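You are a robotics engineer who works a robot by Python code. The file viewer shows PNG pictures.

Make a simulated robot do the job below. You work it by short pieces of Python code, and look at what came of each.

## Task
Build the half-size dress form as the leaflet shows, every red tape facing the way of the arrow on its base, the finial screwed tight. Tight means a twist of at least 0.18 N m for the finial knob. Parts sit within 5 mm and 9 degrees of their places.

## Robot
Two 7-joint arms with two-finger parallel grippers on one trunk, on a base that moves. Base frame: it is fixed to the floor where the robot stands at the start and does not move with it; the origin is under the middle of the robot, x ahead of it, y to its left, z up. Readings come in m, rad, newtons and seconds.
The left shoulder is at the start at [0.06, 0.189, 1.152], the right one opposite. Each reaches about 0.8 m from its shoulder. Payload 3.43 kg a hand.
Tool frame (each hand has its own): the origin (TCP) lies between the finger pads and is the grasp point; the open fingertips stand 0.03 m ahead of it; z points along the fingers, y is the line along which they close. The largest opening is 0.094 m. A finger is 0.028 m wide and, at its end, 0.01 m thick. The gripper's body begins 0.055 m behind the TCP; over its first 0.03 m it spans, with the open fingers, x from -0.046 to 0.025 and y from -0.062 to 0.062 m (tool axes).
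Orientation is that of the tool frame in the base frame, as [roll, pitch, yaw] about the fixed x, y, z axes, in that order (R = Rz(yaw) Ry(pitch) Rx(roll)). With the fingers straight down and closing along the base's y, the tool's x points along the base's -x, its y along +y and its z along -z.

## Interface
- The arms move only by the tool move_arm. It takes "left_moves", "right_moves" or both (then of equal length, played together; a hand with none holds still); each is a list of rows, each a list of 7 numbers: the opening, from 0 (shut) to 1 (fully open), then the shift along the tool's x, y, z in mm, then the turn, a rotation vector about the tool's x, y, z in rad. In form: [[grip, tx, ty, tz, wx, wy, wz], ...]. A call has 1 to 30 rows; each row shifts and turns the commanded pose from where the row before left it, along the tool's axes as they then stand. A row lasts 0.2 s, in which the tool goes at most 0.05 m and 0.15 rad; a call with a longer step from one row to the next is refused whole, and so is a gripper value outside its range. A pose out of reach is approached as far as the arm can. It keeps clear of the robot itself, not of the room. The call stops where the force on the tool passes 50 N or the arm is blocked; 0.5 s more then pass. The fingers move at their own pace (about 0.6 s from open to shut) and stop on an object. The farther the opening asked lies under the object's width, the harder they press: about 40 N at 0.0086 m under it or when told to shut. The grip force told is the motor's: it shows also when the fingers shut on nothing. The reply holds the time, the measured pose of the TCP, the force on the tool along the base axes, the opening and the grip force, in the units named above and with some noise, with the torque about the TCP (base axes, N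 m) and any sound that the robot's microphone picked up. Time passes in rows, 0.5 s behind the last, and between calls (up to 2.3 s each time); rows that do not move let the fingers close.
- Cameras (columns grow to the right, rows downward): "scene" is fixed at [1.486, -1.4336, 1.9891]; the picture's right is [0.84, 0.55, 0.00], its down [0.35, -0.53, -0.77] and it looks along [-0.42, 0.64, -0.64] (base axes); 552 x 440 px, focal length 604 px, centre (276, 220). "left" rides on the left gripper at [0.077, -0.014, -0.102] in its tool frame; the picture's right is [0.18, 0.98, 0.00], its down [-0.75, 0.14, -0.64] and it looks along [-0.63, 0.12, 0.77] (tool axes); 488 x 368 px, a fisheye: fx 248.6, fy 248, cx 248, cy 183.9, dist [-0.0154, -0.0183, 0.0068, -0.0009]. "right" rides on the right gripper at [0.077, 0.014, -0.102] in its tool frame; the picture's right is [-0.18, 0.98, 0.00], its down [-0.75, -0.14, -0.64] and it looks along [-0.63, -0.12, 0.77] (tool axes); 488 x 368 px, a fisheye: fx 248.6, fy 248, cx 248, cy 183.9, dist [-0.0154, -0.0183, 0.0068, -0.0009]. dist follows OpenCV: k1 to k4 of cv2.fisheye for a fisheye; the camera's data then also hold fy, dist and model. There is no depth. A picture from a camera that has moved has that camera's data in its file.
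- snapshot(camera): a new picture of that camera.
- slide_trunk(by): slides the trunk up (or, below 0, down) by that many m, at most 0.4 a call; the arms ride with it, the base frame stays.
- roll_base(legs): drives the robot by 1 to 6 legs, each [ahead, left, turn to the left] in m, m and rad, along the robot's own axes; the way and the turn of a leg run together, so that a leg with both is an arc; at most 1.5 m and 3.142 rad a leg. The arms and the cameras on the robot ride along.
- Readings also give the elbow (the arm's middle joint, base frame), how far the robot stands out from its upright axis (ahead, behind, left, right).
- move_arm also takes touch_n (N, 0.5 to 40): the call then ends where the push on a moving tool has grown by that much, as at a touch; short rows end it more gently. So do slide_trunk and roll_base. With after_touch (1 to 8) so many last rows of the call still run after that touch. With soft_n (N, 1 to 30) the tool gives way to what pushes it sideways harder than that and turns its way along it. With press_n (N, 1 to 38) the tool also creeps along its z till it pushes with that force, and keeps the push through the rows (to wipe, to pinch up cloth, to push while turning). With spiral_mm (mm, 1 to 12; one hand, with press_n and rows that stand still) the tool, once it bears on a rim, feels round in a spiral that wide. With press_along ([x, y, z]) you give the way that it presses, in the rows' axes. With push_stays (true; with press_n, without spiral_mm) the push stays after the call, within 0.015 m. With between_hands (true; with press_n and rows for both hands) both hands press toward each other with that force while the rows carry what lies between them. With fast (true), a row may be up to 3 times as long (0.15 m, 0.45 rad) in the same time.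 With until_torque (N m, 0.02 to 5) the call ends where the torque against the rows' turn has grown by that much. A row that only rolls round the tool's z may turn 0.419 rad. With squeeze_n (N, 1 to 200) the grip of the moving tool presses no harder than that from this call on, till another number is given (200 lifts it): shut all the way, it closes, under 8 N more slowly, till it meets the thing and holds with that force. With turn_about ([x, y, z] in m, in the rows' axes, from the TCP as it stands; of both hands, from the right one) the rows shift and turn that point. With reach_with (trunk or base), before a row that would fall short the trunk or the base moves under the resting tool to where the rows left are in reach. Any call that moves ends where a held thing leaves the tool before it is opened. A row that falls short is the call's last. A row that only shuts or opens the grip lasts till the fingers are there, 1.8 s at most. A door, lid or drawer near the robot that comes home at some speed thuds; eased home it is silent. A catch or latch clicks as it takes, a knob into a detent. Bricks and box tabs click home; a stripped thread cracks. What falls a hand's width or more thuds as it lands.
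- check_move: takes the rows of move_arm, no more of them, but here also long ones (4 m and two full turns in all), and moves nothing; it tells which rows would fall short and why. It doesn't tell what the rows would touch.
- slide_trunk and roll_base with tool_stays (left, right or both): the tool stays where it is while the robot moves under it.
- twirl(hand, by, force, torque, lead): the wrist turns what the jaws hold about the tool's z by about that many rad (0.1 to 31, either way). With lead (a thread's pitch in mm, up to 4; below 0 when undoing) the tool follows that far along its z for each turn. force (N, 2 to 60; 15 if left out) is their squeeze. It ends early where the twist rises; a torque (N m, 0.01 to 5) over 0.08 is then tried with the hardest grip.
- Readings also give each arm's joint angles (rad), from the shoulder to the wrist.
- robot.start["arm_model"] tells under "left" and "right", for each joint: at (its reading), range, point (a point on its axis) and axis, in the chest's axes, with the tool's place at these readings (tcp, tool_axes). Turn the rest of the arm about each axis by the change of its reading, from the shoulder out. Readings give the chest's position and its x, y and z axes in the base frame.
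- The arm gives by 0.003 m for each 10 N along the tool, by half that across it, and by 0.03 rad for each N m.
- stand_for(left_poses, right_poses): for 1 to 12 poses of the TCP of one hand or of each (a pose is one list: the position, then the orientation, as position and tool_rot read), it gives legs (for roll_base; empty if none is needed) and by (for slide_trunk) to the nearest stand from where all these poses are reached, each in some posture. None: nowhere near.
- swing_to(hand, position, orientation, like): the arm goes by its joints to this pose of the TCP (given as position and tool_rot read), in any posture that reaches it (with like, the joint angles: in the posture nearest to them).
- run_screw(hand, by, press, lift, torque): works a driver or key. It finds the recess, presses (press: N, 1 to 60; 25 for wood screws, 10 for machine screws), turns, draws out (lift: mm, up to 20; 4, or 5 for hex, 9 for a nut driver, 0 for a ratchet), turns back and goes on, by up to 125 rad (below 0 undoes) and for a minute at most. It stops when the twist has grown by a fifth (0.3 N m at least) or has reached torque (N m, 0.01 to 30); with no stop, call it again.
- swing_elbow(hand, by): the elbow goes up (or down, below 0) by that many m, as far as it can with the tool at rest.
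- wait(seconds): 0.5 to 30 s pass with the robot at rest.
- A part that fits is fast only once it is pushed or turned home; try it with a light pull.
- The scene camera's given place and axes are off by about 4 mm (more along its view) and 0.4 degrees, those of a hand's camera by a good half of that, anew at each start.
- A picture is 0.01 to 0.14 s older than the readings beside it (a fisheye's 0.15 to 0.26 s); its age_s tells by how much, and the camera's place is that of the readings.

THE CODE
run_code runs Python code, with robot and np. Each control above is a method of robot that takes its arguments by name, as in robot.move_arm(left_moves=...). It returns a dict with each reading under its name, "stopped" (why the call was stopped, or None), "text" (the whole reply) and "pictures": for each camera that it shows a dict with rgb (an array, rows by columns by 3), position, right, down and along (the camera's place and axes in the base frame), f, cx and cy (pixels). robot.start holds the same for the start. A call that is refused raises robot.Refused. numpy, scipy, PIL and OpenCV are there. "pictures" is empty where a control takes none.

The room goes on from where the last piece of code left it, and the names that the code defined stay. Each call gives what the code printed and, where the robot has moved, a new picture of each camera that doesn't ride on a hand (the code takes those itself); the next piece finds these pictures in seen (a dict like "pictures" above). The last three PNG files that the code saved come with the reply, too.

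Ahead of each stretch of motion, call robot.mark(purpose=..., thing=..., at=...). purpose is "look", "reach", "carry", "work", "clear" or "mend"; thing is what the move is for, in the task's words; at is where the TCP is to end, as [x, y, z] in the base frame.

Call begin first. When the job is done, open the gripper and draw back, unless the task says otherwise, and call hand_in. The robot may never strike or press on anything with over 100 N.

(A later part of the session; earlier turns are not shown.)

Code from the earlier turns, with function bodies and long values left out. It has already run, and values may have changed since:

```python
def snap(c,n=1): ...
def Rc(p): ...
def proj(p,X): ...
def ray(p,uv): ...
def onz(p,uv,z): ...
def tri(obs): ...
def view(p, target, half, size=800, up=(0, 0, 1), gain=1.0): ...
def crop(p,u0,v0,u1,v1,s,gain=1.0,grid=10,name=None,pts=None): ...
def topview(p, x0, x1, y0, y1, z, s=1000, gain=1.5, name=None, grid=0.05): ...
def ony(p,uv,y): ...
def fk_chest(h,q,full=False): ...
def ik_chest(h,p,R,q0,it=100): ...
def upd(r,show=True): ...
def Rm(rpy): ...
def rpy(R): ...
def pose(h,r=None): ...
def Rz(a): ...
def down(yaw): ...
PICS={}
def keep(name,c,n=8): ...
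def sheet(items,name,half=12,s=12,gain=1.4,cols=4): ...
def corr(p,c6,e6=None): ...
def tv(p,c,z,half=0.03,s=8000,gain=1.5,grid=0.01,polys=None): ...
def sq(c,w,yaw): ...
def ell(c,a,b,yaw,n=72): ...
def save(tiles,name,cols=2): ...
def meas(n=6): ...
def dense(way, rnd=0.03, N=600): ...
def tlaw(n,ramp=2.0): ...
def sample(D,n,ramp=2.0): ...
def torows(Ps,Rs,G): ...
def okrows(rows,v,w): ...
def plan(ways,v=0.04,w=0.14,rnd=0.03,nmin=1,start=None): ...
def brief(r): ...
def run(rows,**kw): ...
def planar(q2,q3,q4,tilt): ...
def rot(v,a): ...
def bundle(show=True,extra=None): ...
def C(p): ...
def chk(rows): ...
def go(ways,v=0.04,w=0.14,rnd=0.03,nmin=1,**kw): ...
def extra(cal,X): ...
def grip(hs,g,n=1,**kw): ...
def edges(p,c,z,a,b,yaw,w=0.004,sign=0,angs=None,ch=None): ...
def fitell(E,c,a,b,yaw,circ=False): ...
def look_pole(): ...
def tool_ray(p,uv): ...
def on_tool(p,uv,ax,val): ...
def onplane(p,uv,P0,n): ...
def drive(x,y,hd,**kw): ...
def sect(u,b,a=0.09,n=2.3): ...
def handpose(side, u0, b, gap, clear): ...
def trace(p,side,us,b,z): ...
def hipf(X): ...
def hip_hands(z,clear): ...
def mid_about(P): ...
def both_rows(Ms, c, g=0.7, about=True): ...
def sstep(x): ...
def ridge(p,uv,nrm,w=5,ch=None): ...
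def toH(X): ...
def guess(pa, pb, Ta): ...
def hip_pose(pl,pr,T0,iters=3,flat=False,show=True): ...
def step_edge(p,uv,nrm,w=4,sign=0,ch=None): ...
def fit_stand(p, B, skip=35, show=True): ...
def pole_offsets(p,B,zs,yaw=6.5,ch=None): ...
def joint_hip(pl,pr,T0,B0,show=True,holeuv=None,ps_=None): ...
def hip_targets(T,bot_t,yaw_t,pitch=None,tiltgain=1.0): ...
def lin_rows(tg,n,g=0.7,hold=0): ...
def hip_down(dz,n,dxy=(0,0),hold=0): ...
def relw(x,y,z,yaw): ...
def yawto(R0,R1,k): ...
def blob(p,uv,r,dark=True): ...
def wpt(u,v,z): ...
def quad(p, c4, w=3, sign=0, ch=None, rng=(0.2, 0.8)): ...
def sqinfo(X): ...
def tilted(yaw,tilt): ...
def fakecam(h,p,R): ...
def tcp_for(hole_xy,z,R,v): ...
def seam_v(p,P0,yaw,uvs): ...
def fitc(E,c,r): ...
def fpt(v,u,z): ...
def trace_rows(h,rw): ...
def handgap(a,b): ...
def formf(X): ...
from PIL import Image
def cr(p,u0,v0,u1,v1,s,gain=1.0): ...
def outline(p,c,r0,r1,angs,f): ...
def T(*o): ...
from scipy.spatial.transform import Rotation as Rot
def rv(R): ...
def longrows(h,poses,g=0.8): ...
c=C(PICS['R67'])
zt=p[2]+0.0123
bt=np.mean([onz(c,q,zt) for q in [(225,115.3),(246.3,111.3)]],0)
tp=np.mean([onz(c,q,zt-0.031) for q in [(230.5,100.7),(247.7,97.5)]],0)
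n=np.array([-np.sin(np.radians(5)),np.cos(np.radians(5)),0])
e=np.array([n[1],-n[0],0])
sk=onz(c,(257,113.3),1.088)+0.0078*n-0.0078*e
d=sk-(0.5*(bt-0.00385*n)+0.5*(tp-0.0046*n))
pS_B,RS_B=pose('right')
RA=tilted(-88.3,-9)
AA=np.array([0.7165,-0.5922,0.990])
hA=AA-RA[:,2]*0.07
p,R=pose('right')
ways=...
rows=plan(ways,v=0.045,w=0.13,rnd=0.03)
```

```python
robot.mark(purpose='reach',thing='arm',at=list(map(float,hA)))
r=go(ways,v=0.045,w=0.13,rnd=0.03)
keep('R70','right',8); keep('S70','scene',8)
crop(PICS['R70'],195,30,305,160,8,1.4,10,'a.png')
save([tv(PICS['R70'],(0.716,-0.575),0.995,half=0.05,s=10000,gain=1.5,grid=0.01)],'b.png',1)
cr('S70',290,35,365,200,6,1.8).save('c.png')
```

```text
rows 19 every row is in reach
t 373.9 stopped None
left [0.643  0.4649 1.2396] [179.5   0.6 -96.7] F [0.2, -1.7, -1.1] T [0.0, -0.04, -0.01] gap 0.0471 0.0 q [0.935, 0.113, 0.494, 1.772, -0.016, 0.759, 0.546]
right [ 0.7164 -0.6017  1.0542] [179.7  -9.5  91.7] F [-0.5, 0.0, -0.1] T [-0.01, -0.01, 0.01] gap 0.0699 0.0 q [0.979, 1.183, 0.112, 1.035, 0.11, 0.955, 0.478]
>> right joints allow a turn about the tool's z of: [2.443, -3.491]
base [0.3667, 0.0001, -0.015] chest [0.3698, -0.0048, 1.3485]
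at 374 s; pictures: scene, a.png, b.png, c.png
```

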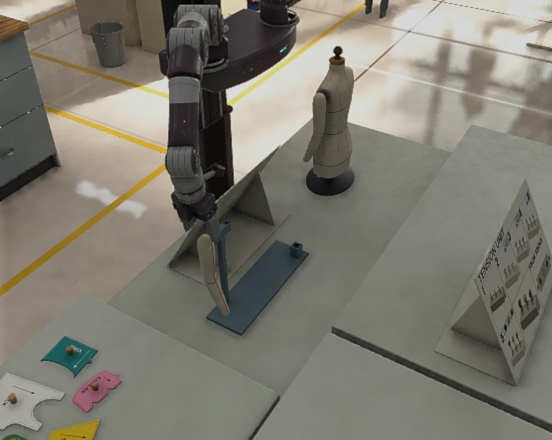

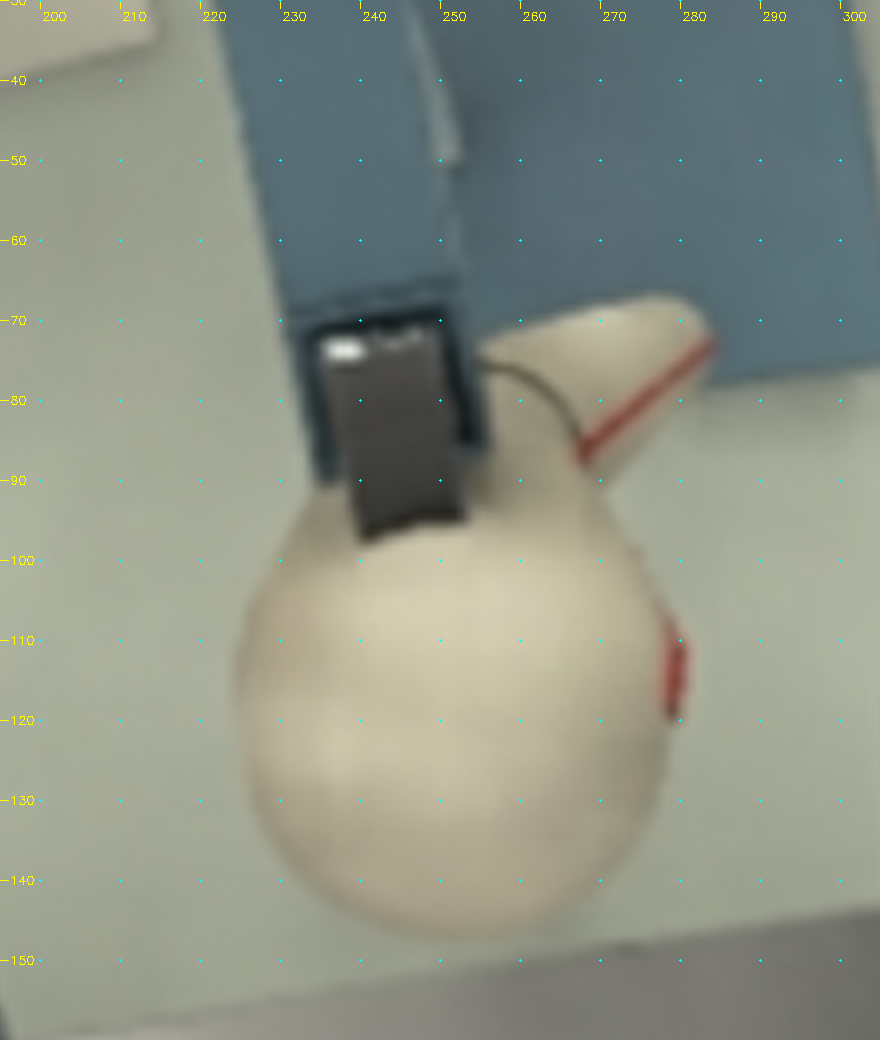

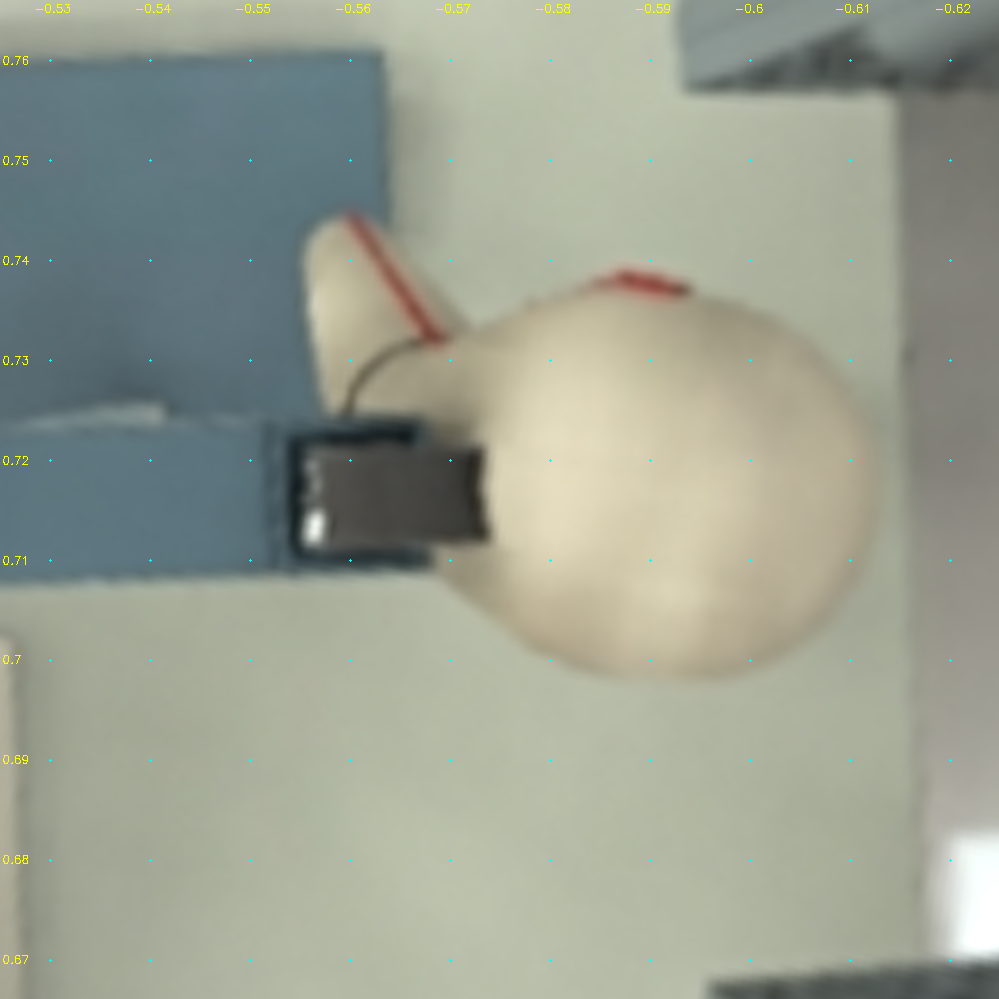

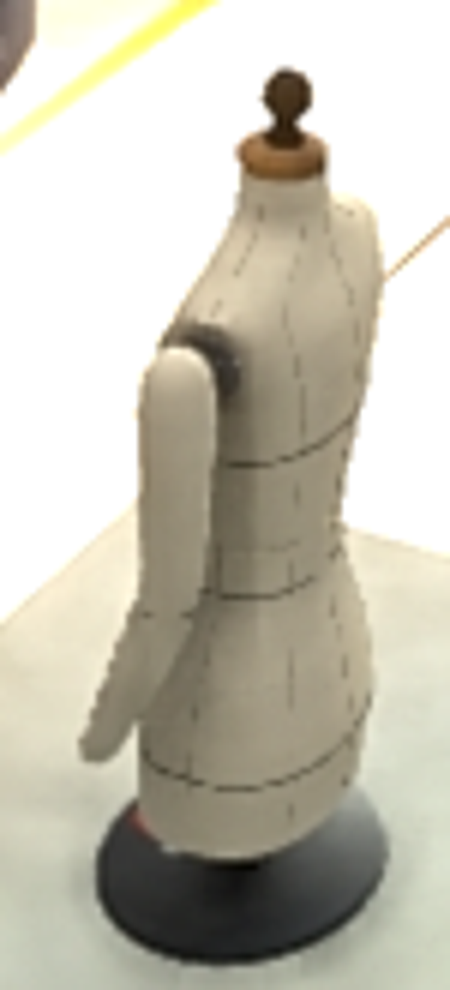

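```python
gA=np.array([0.7172,-0.5918,0.9895]); RA=tilted(-88.2,-9.3)
robot.mark(purpose='reach',thing='arm',at=list(map(float,gA)))
r=go({'right':[(gA,RA,0.68)]},v=0.022)
keep('R71','right',8)
save([tv(PICS['R71'],(0.716,-0.575),0.995,half=0.05,s=10000,gain=1.5,grid=0.01)],'b.png',1)
```

```text
rows 5 every row is in reach
t 375.7 stopped None
left [0.643  0.4649 1.2396] [179.5   0.6 -96.7] F [0.7, 0.6, 0.5] T [0.01, 0.0, 0.02] gap 0.0471 0.0 q [0.935, 0.113, 0.494, 1.772, -0.016, 0.759, 0.546]
right [ 0.718  -0.5937  0.9889] [-179.7   -9.3   91.7] F [-0.2, 0.0, -0.2] T [0.0, 0.0, 0.01] gap 0.0637 0.0 q [0.963, 1.326, 0.131, 0.951, 0.105, 0.874, 0.49]
>> right joints allow a turn about the tool's z of: [2.443, -3.491]
base [0.3667, 0.0001, -0.015] chest [0.3698, -0.0048, 1.3485]
at 376 s; pictures: scene, b.png
```

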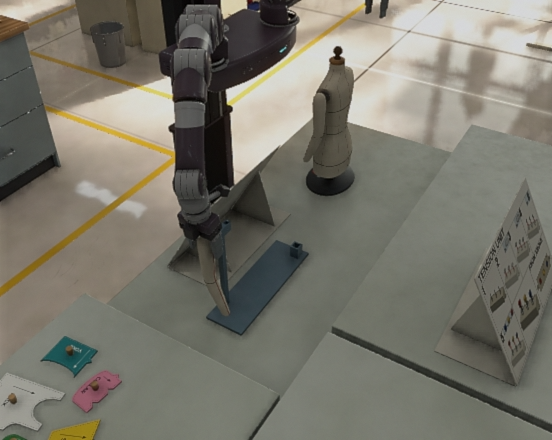

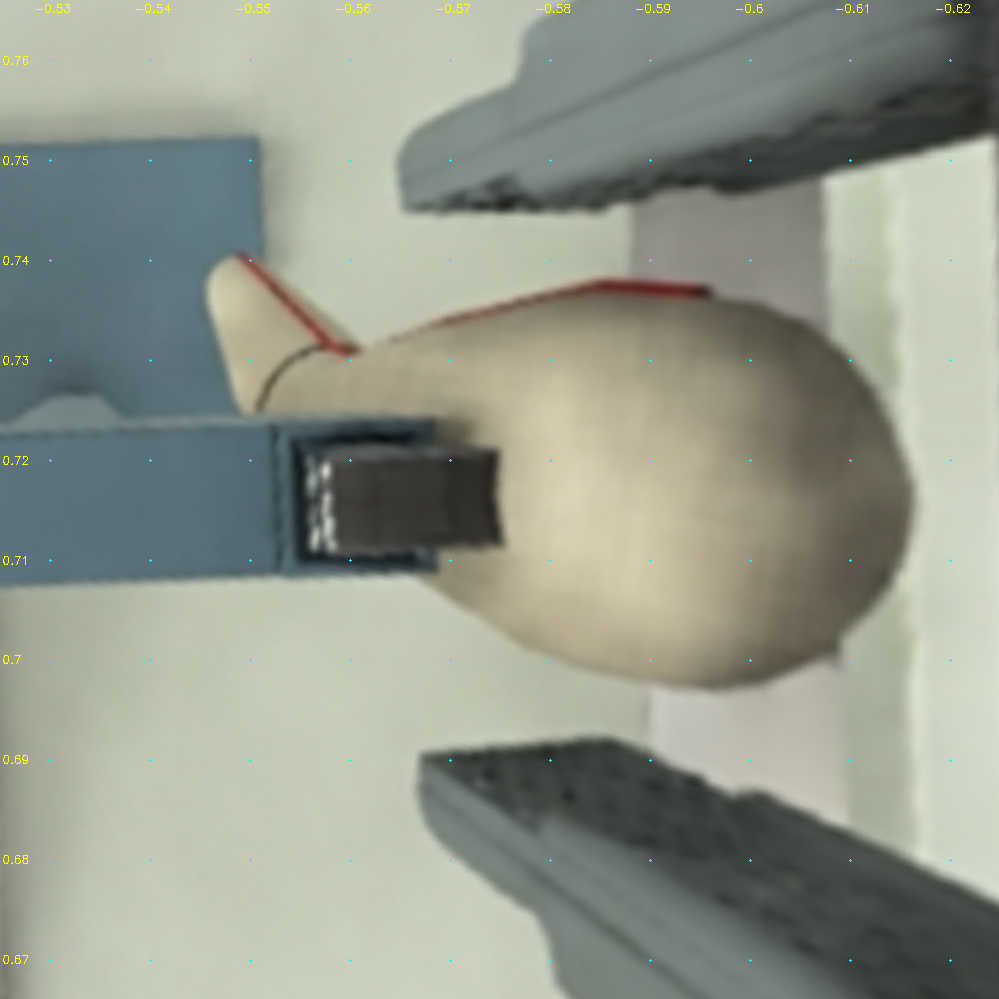

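```python
r=grip('right',0.0,1,squeeze_n=28)
keep('R72','right',8)
pA0,RA0=pose('right')
crop(PICS['R72'],210,85,280,165,11,1.6,5,'a.png')
assert 0.038<r['right_finger_gap']<0.046
robot.mark(purpose='carry',thing='arm',at=[0.648,0.304,1.085])
r=go({'right':[(pA0+np.array([0,0,0.042]),RA0,0.0)]},v=0.006,touch_n=7)
keep('R73','right',8); keep('S73','scene',8)
crop(PICS['R73'],210,75,280,165,11,1.6,5,'b.png')
```

```text
t 377.1 stopped None
left [0.6431 0.4644 1.2397] [179.5   0.6 -96.7] F [0.5, -0.5, 0.0] T [0.01, 0.01, 0.0] gap 0.0471 0.1 q [0.935, 0.113, 0.494, 1.772, -0.016, 0.759, 0.546]
right [ 0.718  -0.5942  0.9894] [-179.6   -9.3   91.7] F [0.0, -3.0, 0.9] T [0.01, -0.02, 0.01] gap 0.042 24.2 q [0.962, 1.326, 0.129, 0.951, 0.103, 0.878, 0.492]
>> right joints allow a turn about the tool's z of: [2.443, -3.491]
base [0.3667, 0.0001, -0.016] chest [0.3698, -0.0053, 1.3485]
rows 9 every row is in reach
t 379.4 stopped None
left [0.643  0.4649 1.2396] [179.5   0.6 -96.7] F [-0.5, -0.5, -0.1] T [0.0, 0.04, 0.03] gap 0.0471 0.0 q [0.935, 0.113, 0.494, 1.772, -0.016, 0.759, 0.546]
right [ 0.7166 -0.5933  1.0322] [-179.4   -9.3   91.6] F [0.2, -0.3, -1.0] T [-0.01, -0.02, 0.0] gap 0.042 23.7 q [0.962, 1.208, 0.138, 1.031, 0.099, 0.909, 0.497]
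>> right joints allow a turn about the tool's z of: [2.443, -3.491]
base [0.3667, 0.0001, -0.015] chest [0.3697, -0.0048, 1.3485]
at 379 s; pictures: scene, a.png, b.png
```

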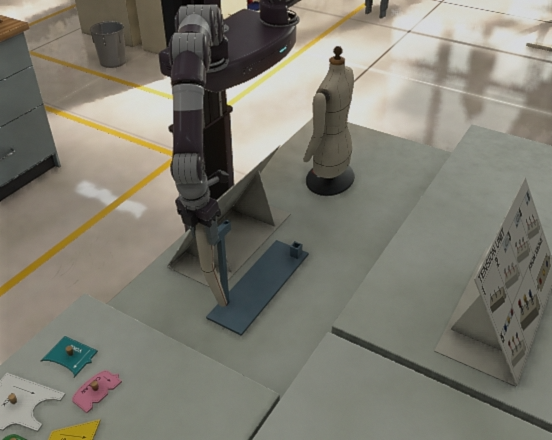

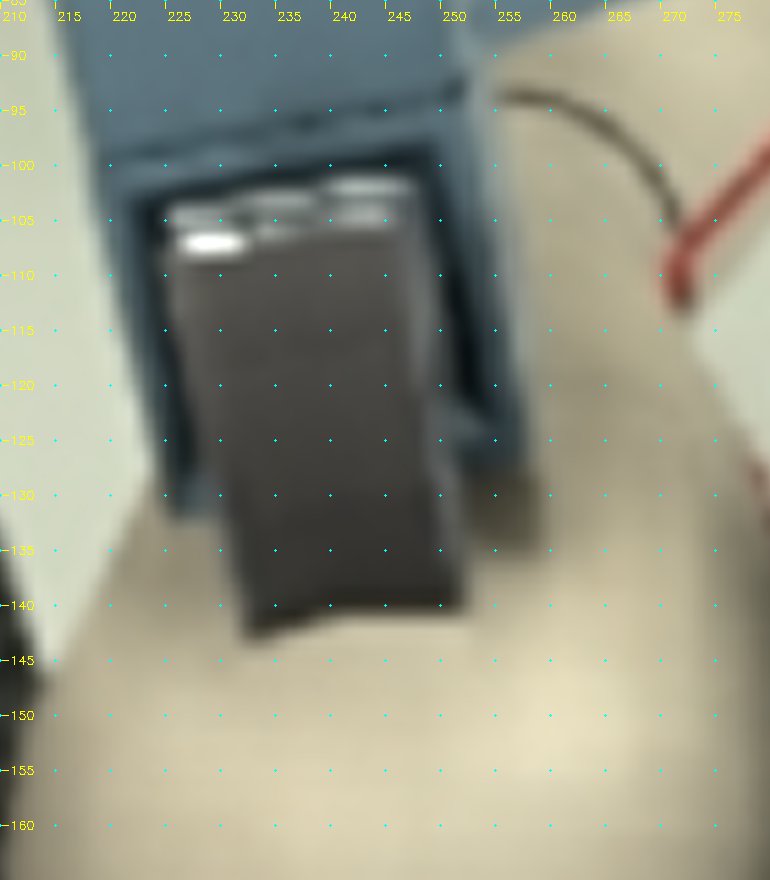

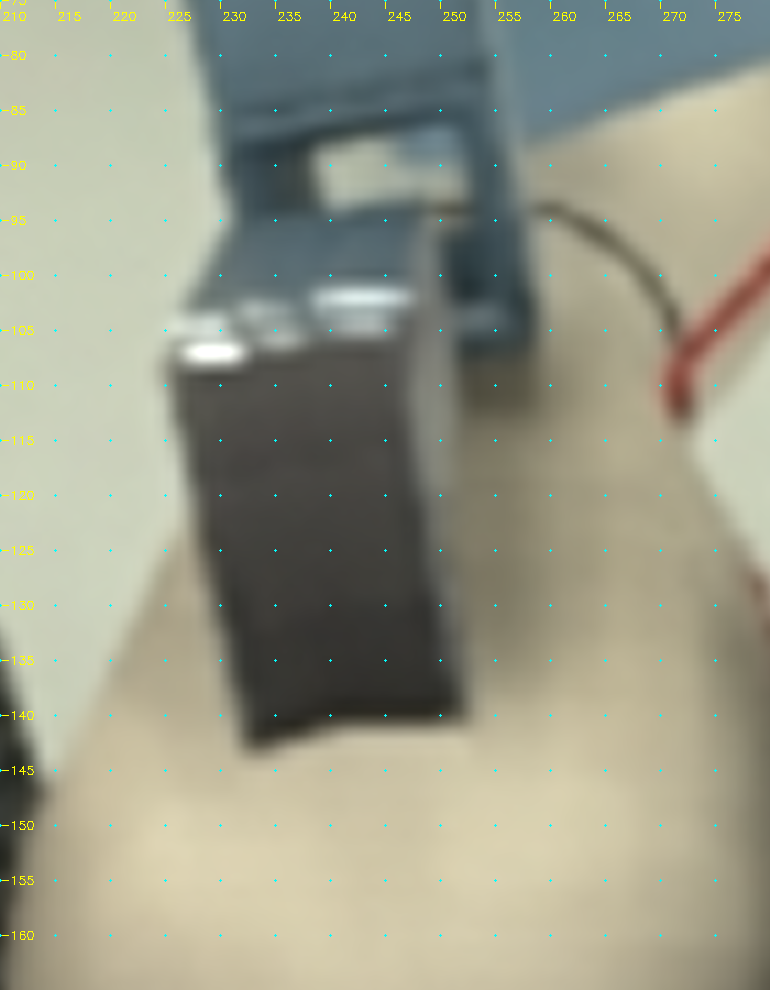

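```python
ways={'right':[(np.array([0.775,-0.58,1.065]),tilted(-88,-9.3),0.0),(np.array([0.79,-0.44,1.11]),tilted(-78,-9.3),0.0),(np.array([0.80,0.03,1.135]),tilted(5,-9.3),0.0)]}
rows=plan(ways,v=0.035,w=0.13,rnd=0.025); print(chk(rows))
rr=np.array(rows['right'] if 'right' in rows else rows['right_moves'])
p,R=pose('right')
for row in rr:
    p=p+R@row[1:4]/1000; R=R@Rot.from_rotvec(row[4:]).as_matrix(); print(p.round(3),round(np.degrees(np.arctan2(-R[1,0],-R[0,0]))))
```

```text
rows 22 right hand would fall short: row 3 (row 3: joint 6 at its end (1 is at the shoulder); short by 0.009 m and 0.0 rad; another posture of the arm reaches the last pose; with reach_with the robot looks for a place from which the rows are in reach)
False
[ 0.727 -0.591  1.038] -88
[ 0.751 -0.585  1.052] -88
[ 0.774 -0.572  1.067] -87
[ 0.779 -0.542  1.077] -85
[ 0.783 -0.509  1.088] -83
[ 0.786 -0.477  1.098] -81
[ 0.789 -0.445  1.108] -78
[ 0.791 -0.411  1.112] -73
[ 0.791 -0.377  1.113] -67
[ 0.792 -0.343  1.115] -61
[ 0.793 -0.309  1.117] -55
[ 0.793 -0.276  1.119] -49
[ 0.794 -0.242  1.121] -43
[ 0.795 -0.208  1.122] -37
[ 0.796 -0.174  1.124] -31
[ 0.796 -0.14   1.126] -25
[ 0.797 -0.106  1.128] -19
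[ 0.798 -0.072  1.13 ] -13
[ 0.799 -0.038  1.131] -7
[ 0.799 -0.004  1.133] -1
[0.8   0.022 1.135] 4
[0.8   0.03  1.135] 5
at 379 s; pictures: scene
```

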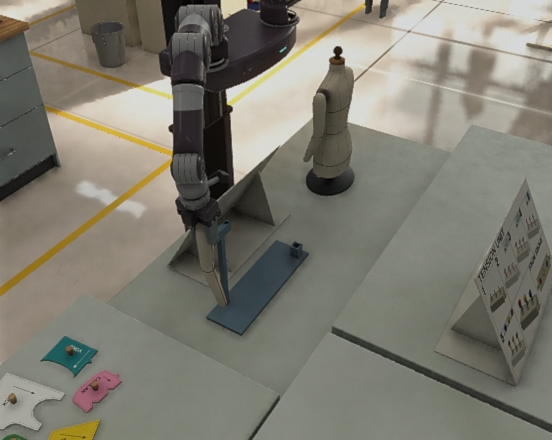

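```python
ways={'right':[(np.array([0.772,-0.583,1.042]),tilted(-88,-6),0.0),(np.array([0.787,-0.44,1.09]),tilted(-78,-9.3),0.0),(np.array([0.80,0.03,1.135]),tilted(5,-9.3),0.0)]}
rows=plan(ways,v=0.035,w=0.13,rnd=0.025); ok=chk(rows)
rr=np.array(rows['right'] if 'right' in rows else rows['right_moves'])
p,R=pose('right')
for row in rr[:7]:
    p=p+R@row[1:4]/1000; R=R@Rot.from_rotvec(row[4:]).as_matrix(); print(p.round(3),round(np.degrees(np.arctan2(-R[1,0],-R[0,0]))))
if ok:
    r=go(ways,v=0.035,w=0.13,rnd=0.025)
    keep('R74','right',4); keep('S74','scene',4)
    Image.fromarray(np.clip(PICS['R74']['rgb'],0,255).astype(np.uint8)).resize((976,736),Image.LANCZOS).save('a.png')
```

```text
rows 22 every row is in reach
[ 0.728 -0.591  1.034] -88
[ 0.755 -0.586  1.039] -88
[ 0.773 -0.567  1.047] -87
[ 0.777 -0.535  1.058] -85
[ 0.78  -0.503  1.069] -82
[ 0.784 -0.472  1.079] -80
[ 0.787 -0.439  1.089] -77
rows 22 every row is in reach
t 385.1 stopped None
left [0.6425 0.4662 1.2392] [179.5   0.5 -96.7] F [-0.4, 1.2, -0.1] T [0.01, 0.01, 0.03] gap 0.0471 0.1 q [0.935, 0.11, 0.494, 1.775, -0.016, 0.759, 0.546]
right [0.7973 0.0296 1.1318] [-179.8   -9.  -174.6] F [-0.2, 0.0, -1.1] T [0.02, 0.01, -0.03] gap 0.042 23.7 q [-0.525, 0.735, 0.278, 1.433, 0.082, 0.843, 0.36]
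>> right joints allow a turn about the tool's z of: [2.618, -3.316]
base [0.3667, 0.0001, -0.015] chest [0.3713, -0.0004, 1.349]
at 385 s; pictures: scene, a.png
```

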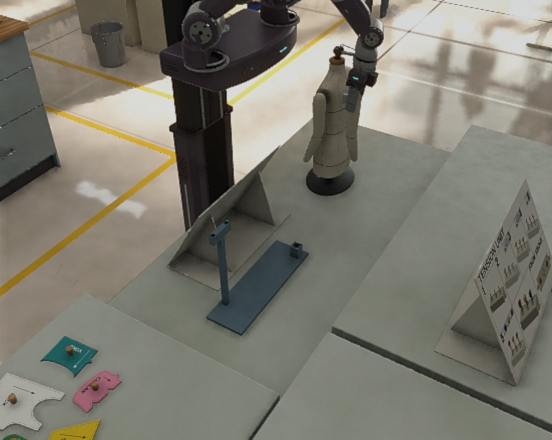

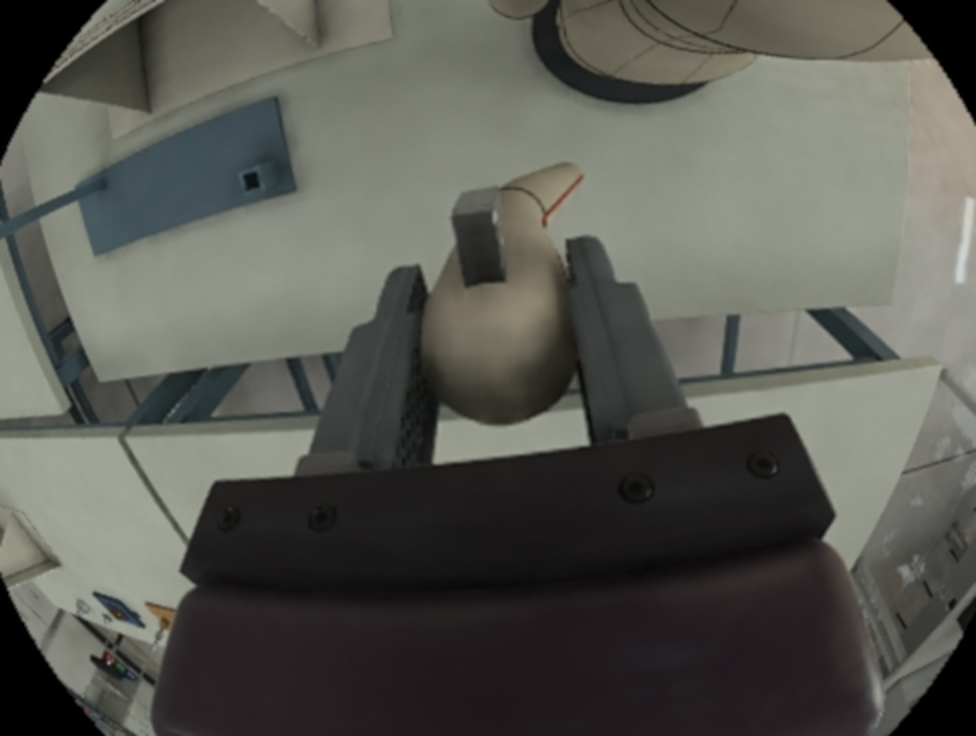

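```python
r=drive(0.370,0.22,-0.86)
RAf=tilted(95.0,-8.3)
hv=np.array([0.6475,0.319,1.130])
ways={'right':[(np.array([0.765,0.345,1.135]),tilted(45,-9),0.0),(np.array([0.66,0.352,1.133]),tilted(88,-8.3),0.0),(hv,RAf,0.0)]}
rows=plan(ways,v=0.028,w=0.13,rnd=0.04); ok=chk(rows)
rr=np.array(rows['right'] if 'right' in rows else rows['right_moves'])
p,R=pose('right')
for row in rr:
    p=p+R@row[1:4]/1000; R=R@Rot.from_rotvec(row[4:]).as_matrix(); print(p.round(3),round(np.degrees(np.arctan2(-R[1,0],-R[0,0]))))
keep('R75','right',4)
Image.fromarray(np.clip(PICS['R75']['rgb'],0,255).astype(np.uint8)).resize((976,736),Image.LANCZOS).save('a.png')
```

```text
leg [0.     0.2199] 0.0
t 387.5 stopped None
left [0.6444 0.6885 1.2386] [179.6   0.4 -96.4] F [-1.3, -0.2, 0.2] T [0.01, 0.01, 0.04] gap 0.0471 0.1 q [0.935, 0.108, 0.494, 1.777, -0.016, 0.759, 0.548]
right [0.8002 0.253  1.1319] [-179.9   -9.1 -174.5] F [-0.2, 0.2, -0.9] T [0.01, 0.0, 0.01] gap 0.042 23.9 q [-0.525, 0.733, 0.278, 1.435, 0.082, 0.841, 0.36]
base [0.3733, 0.2185, -0.01] chest [0.3747, 0.2211, 1.3482]
rows 14 every row is in reach
[0.798 0.259 1.132] 8
[0.792 0.274 1.133] 14
[0.786 0.291 1.133] 22
[0.779 0.308 1.134] 29
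[0.773 0.325 1.134] 36
[0.765 0.34  1.135] 44
[0.75  0.346 1.135] 51
[0.732 0.347 1.134] 58
[0.715 0.348 1.134] 66
[0.697 0.35  1.134] 73
[0.679 0.351 1.133] 80
[0.662 0.346 1.133] 88
[0.651 0.327 1.131] 93
[0.648 0.319 1.13 ] 95
at 388 s; pictures: scene, a.png
```

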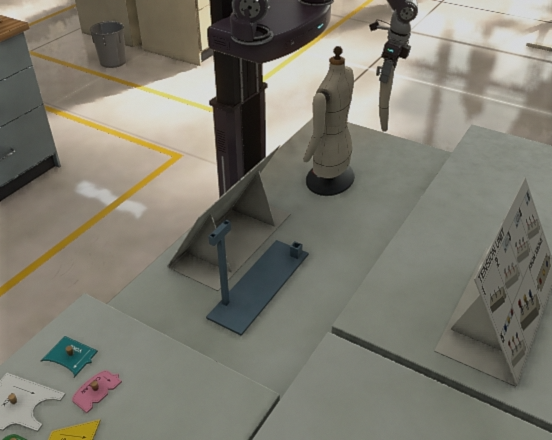

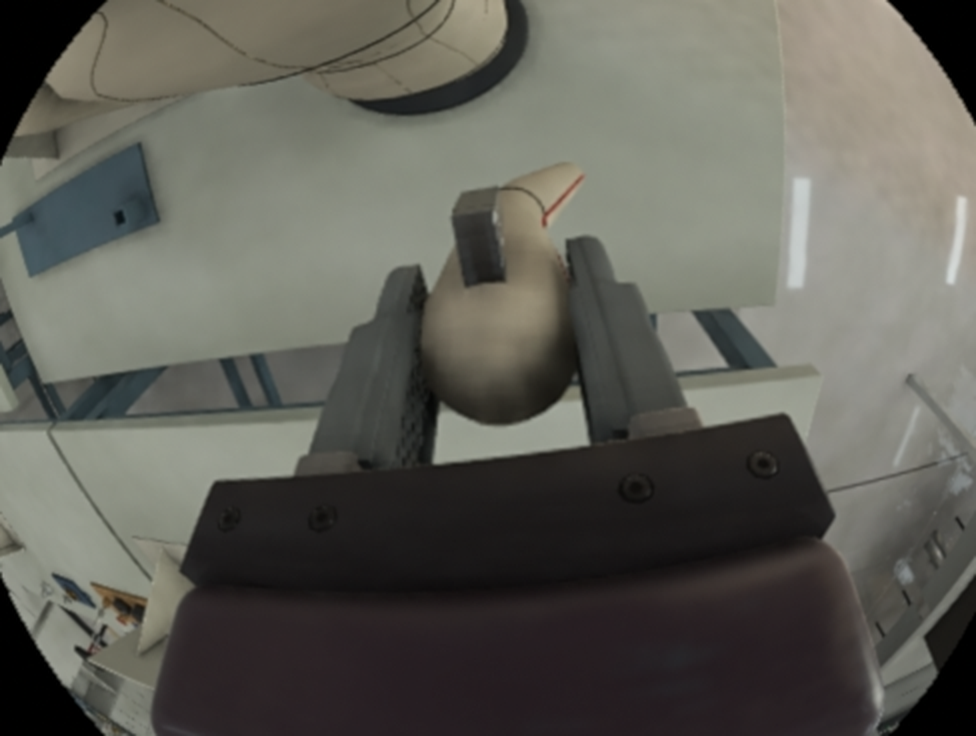

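```python
r=go(ways,v=0.028,w=0.13,rnd=0.04)
keep('R76','right',8); keep('S76','scene',8)
Image.fromarray(np.clip(PICS['R76']['rgb'],0,255).astype(np.uint8)).resize((976,736),Image.LANCZOS).save('a.png')
crop(PICS['R76'],205,45,290,155,10,1.6,5,'b.png')
save([tv(PICS['R76'],(0.650,0.275),1.090,half=0.03,s=15000,gain=1.5,grid=0.005)],'c.png',1)
```

```text
rows 14 every row is in reach
t 390.8 stopped None
left [0.6443 0.6882 1.2387] [179.6   0.4 -96.4] F [0.8, 0.1, 0.8] T [-0.01, 0.0, -0.03] gap 0.0471 0.1 q [0.935, 0.112, 0.494, 1.773, -0.016, 0.759, 0.548]
right [0.648  0.3184 1.1315] [180.   -8.3 -85.2] F [0.9, -0.7, -1.0] T [-0.01, 0.0, -0.01] gap 0.042 23.8 q [-0.991, 0.504, 0.415, 1.726, -0.157, 0.614, -0.541]
>> right joints allow a turn about the tool's z of: [3.491, -2.443]
base [0.3733, 0.2184, -0.01] chest [0.3738, 0.2208, 1.3481]
at 391 s; pictures: scene, a.png, b.png, c.png
```

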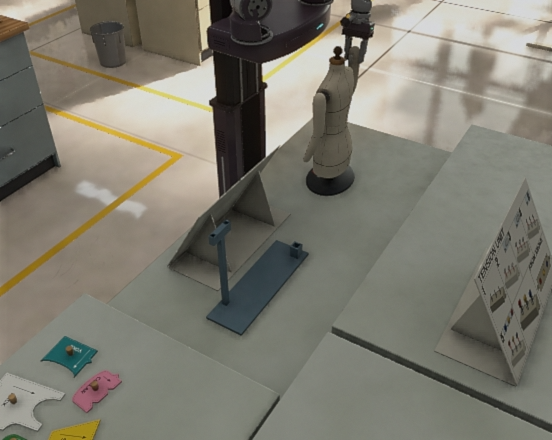

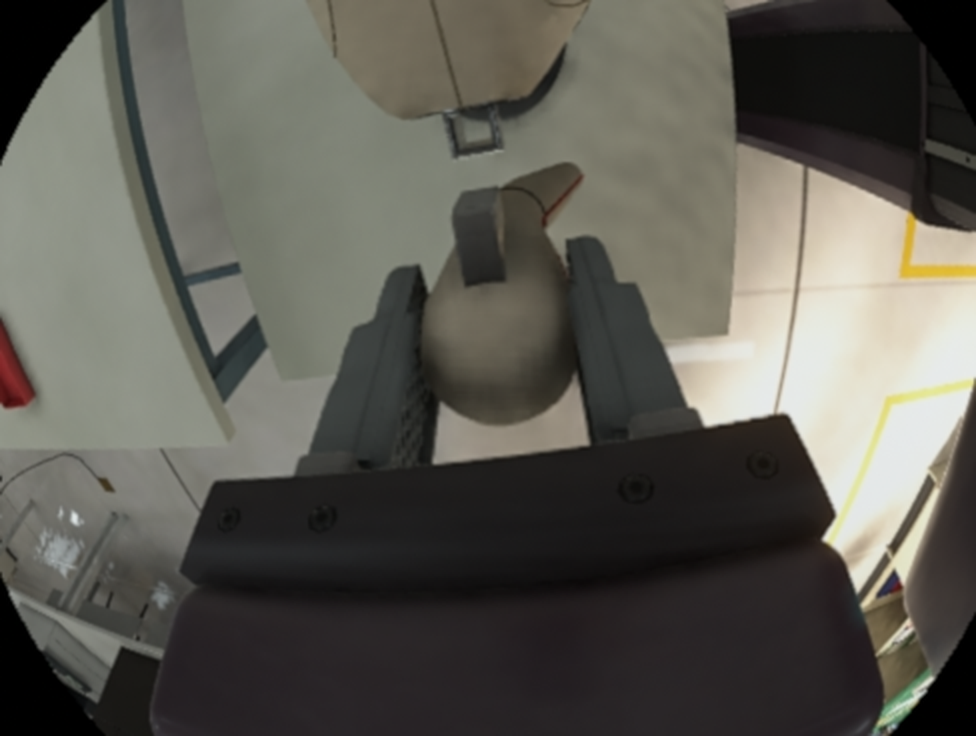

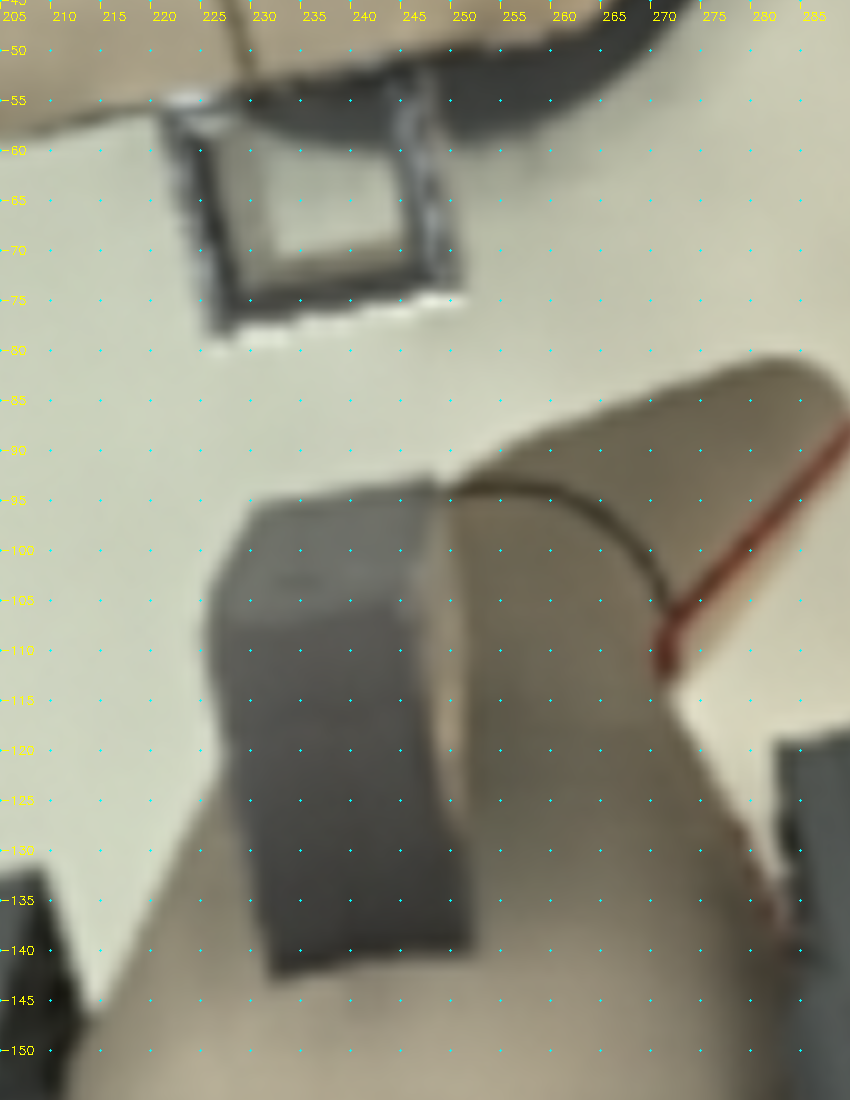

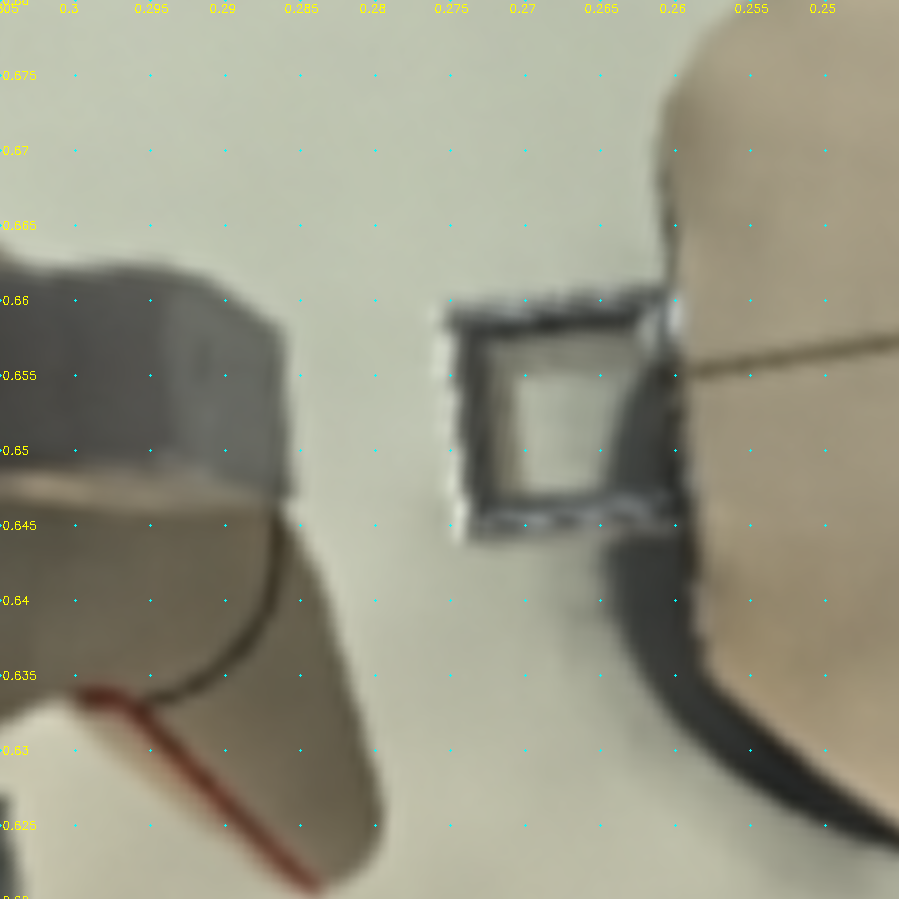

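```python
c=C(PICS['R76']); c2=C(PICS['R72']); p,R=pose('right')
Q=np.array([onz(c2,q,0.995) for q in [(218.7,99.5),(252.3,93),(258,127.3),(225.3,132.7)]]); SKA=Q.mean(0)
brA=[(225.3,108.5),(246.5,105)]; tipA=[(230.3,95.7),(248,92.3)]
b0=np.mean([onz(c2,q,1.001) for q in brA],0); print('ref',SKA,b0,b0-SKA)
offA=(b0-SKA)[1]; dzA=1.001-pA0[2]
ZS=1.091
a=onz(c,(225.7,79.5),ZS); b=onz(c,(251.3,75),ZS); print(a,b,np.linalg.norm(a-b),np.degrees(np.arctan2(*(a-b)[[1,0]])))
n=np.array([np.sin(np.radians(5)),-np.cos(np.radians(5)),0]); e=np.array([n[1],-n[0],0])   # n inward, e picture-right
sk=(a+b)/2+0.0078*n
zt=p[2]+dzA
bt=np.mean([onz(c,q,zt) for q in brA],0); tp=np.mean([onz(c,q,zt-0.031) for q in tipA],0)
print(bt-offA*n,tp-0.0046*n,sk)
d=sk-(0.5*(bt-offA*n)+0.5*(tp-0.0046*n)); d[2]=0; print(d)
assert np.linalg.norm(d)<0.022
r=go({'right':[(p+d+np.array([0,0,-0.0145]),R,0.0)]},v=0.007)
keep('R77','right',8)
crop(PICS['R77'],210,70,280,155,12,1.8,5,'a.png')
save([tv(PICS['R77'],(0.652,0.270),ZS,half=0.02,s=22000,gain=1.8,grid=0.005)],'b.png',1)
```

```text
ref [ 0.7158 -0.5609  0.995 ] [ 0.7159 -0.5564  1.001 ] [0.0001 0.0045 0.006 ]
[0.6596 0.2756 1.091 ] [0.644  0.2744 1.091 ] 0.015679780919515524 4.293566606864734
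[0.6499 0.2857 1.1431] [0.6504 0.2863 1.1121] [0.6525 0.2672 1.091 ]
[ 0.0023 -0.0188  0.    ]
rows 6 every row is in reach
t 392.5 stopped None
left [0.6442 0.688  1.2388] [179.6   0.4 -96.4] F [0.3, 0.3, -0.9] T [-0.01, 0.0, -0.01] gap 0.0471 0.1 q [0.934, 0.11, 0.494, 1.775, -0.016, 0.759, 0.548]
right [0.6485 0.3018 1.1161] [180.   -8.3 -85.3] F [-0.1, -0.1, 0.1] T [0.02, -0.01, 0.0] gap 0.042 23.6 q [-0.956, 0.499, 0.454, 1.765, -0.183, 0.541, -0.545]
>> right joints allow a turn about the tool's z of: [3.491, -2.443]
base [0.3733, 0.2184, -0.01] chest [0.3737, 0.2207, 1.3481]
at 392 s; pictures: scene, a.png, b.png
```

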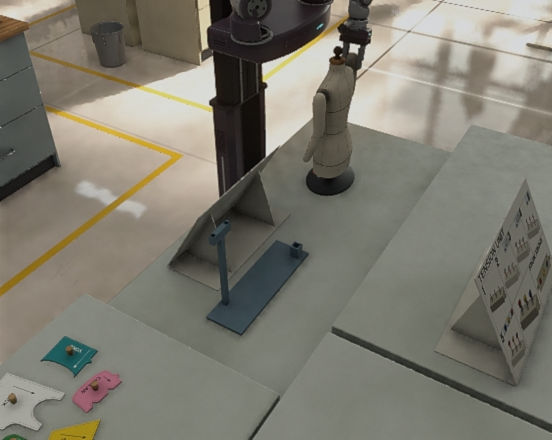

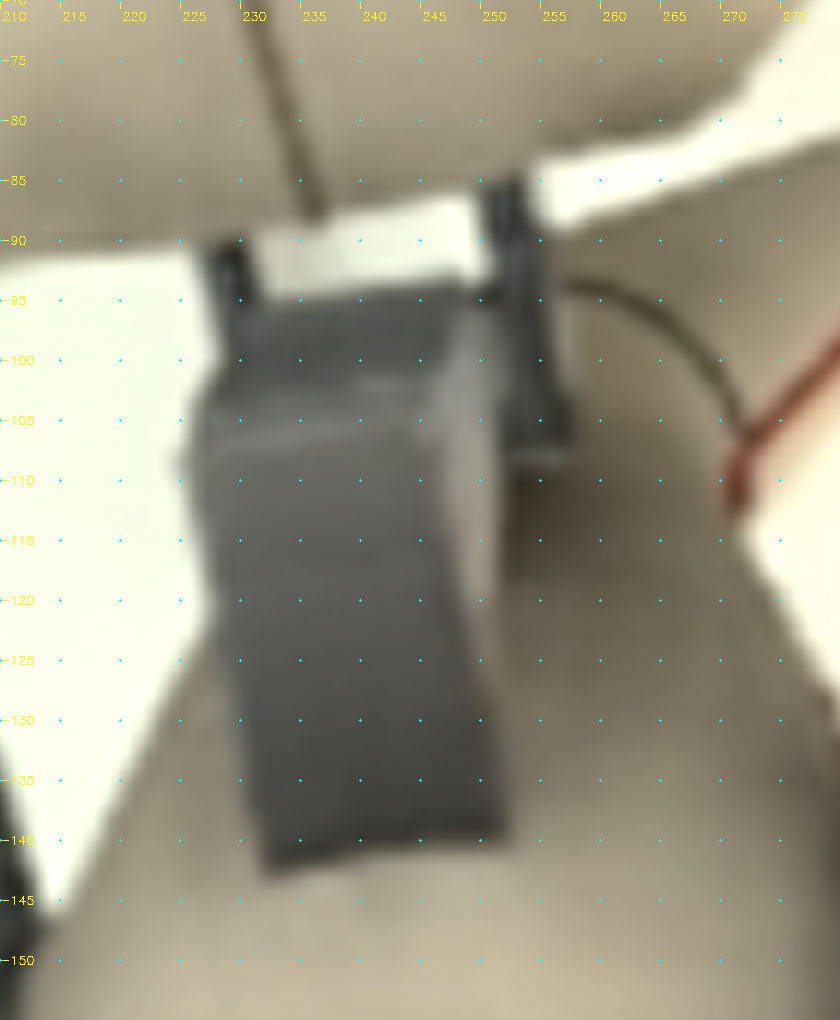

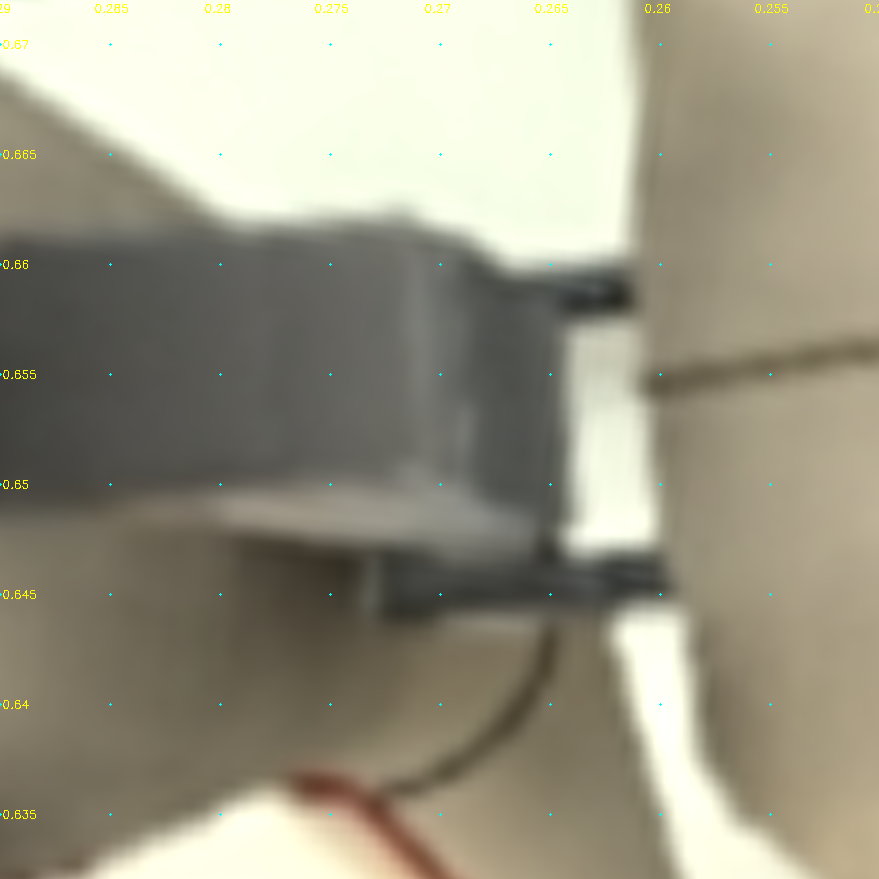

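```python
c=C(PICS['R77']); p,R=pose('right')
zt=p[2]+dzA
bt=np.mean([onz(c,q,zt) for q in brA],0); tp=np.mean([onz(c,q,zt-0.031) for q in tipA],0)
sk=onz(c,(257.7,108.2),ZS)+0.0078*n-0.0078*e
print(e,bt-offA*n,tp-0.0046*n,sk)
d=sk-(0.5*(bt-offA*n)+0.5*(tp-0.0046*n)); d[2]=0; print(d)
assert np.linalg.norm(d)<0.003
robot.mark(purpose='carry',thing='arm',at=list(map(float,p+d+[0,0,-0.031])))
r=go({'right':[(p+d+np.array([0,0,-0.002]),R,0.0),(p+d+np.array([0,0,-0.036]),R,0.0)]},v=0.003,rnd=0.001,touch_n=3)
keep('R78','right',8); keep('S78','scene',8)
crop(PICS['R78'],210,85,280,165,11,1.8,5,'a.png')
```

```text
[-0.9962 -0.0872  0.    ] [0.6519 0.2671 1.1277] [0.6524 0.2676 1.0967] [0.6523 0.2663 1.091 ]
[ 0.0001 -0.0011  0.    ]
rows 14 every row is in reach
t 395.5 stopped stopped in row 13 (right hand): the force on the tool changed by as much as was asked; the commanded pose now lies on the row's line, as far along as the tool got
left [0.6453 0.688  1.2394] [179.6   0.4 -96.4] F [0.0, 0.3, -0.3] T [-0.02, 0.01, 0.01] gap 0.0471 0.1 q [0.934, 0.11, 0.494, 1.775, -0.016, 0.759, 0.548]
right [0.6495 0.3002 1.0881] [180.   -8.3 -85.3] F [-0.3, -1.1, -0.6] T [0.02, 0.0, 0.03] gap 0.042 23.8 q [-0.955, 0.565, 0.483, 1.731, -0.206, 0.48, -0.522]
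>> right joints allow a turn about the tool's z of: [3.491, -2.443]
>> stopped in row 13 (right hand): the force on the tool changed by as much as was asked; the commanded pose now lies on the row's line, as far along as the tool got
base [0.3733, 0.2184, -0.01] chest [0.3738, 0.2206, 1.3481]
at 395 s; pictures: scene, a.png
```

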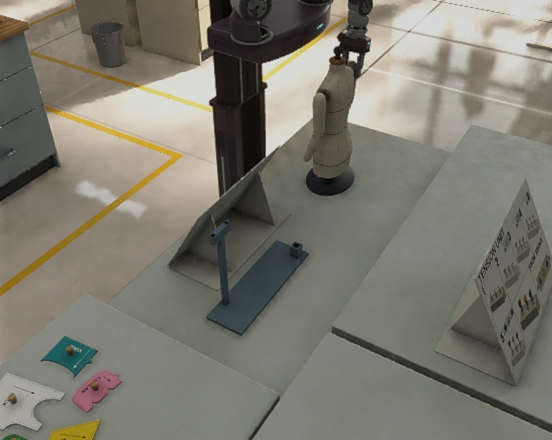

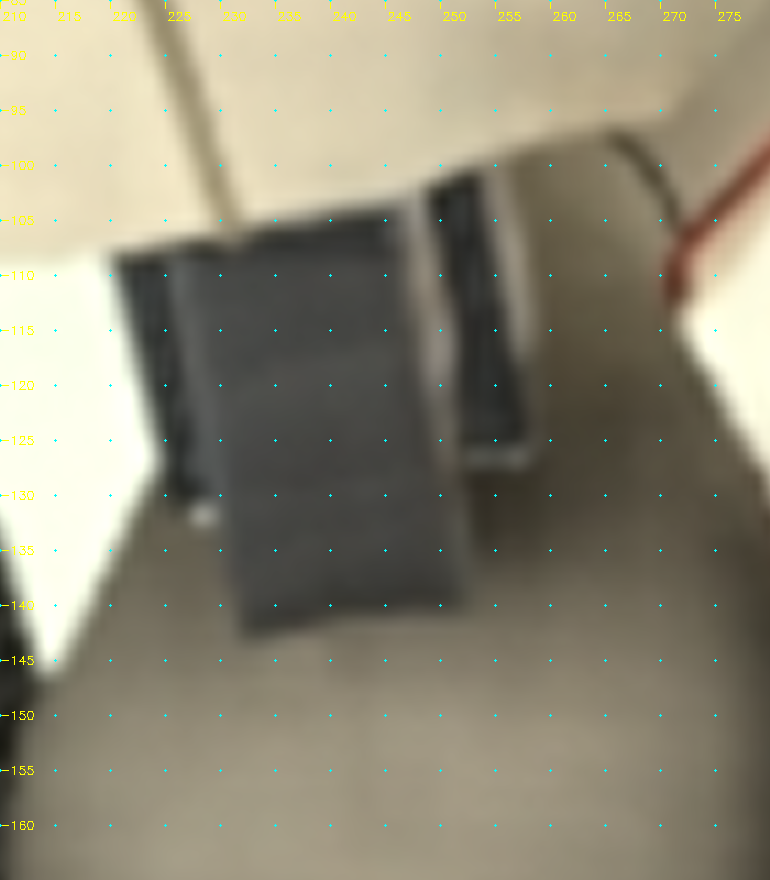

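```python
p,R=pose('right')
end=np.array([0.63,0.33,1.29])
robot.mark(purpose='clear',thing='arm',at=list(map(float,end)))
r=grip('right',0.72,1)
keep('R79','right',8)
crop(PICS['R79'],190,70,310,230,6,1.6,10,'a.png')
assert r['right_finger_gap']>0.063 and r['right_finger_force']<2
p,R=pose('right')
ways={'right':[(p-R[:,2]*0.085,R,0.72),(end,tilted(25,0),1.0)]}
r=go(ways,v=0.035,w=0.14,rnd=0.02)
keep('R80','right',8); keep('S80','scene',12)
Image.fromarray(np.clip(PICS['R80']['rgb'],0,255).astype(np.uint8)).resize((976,736),Image.LANCZOS).save('b.png')
cr('S80',290,35,375,200,6,1.6).save('c.png')
```

```text
t 396.0 stopped None
left [0.6452 0.6881 1.2393] [179.6   0.4 -96.4] F [0.5, -0.5, 0.1] T [-0.01, 0.03, -0.01] gap 0.0471 0.1 q [0.934, 0.11, 0.494, 1.775, -0.016, 0.759, 0.548]
right [0.6508 0.299  1.0872] [179.9  -8.3 -85.3] F [0.5, -0.4, 0.8] T [-0.01, 0.0, -0.01] gap 0.0674 0.0 q [-0.953, 0.565, 0.483, 1.73, -0.204, 0.482, -0.525]
>> right joints allow a turn about the tool's z of: [3.491, -2.443]
base [0.3733, 0.2184, -0.01] chest [0.3737, 0.2207, 1.3481]
rows 15 every row is in reach
t 399.4 stopped None
left [0.6449 0.688  1.2395] [179.6   0.4 -96.4] F [0.6, -0.8, 0.2] T [0.01, -0.02, -0.03] gap 0.0471 0.0 q [0.935, 0.112, 0.494, 1.773, -0.016, 0.759, 0.548]
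right [0.6268 0.3306 1.29  ] [-179.8    0.4 -154.5] F [0.6, -0.3, -0.4] T [0.0, -0.01, -0.03] gap 0.0917 0.2 q [-1.005, 0.161, 0.269, 1.806, -0.009, 0.902, 0.555]
>> right joints allow a turn about the tool's z of: [2.443, -3.491]
base [0.3733, 0.2184, -0.01] chest [0.3733, 0.2203, 1.3481]
at 399 s; pictures: scene, a.png, b.png, c.png
```

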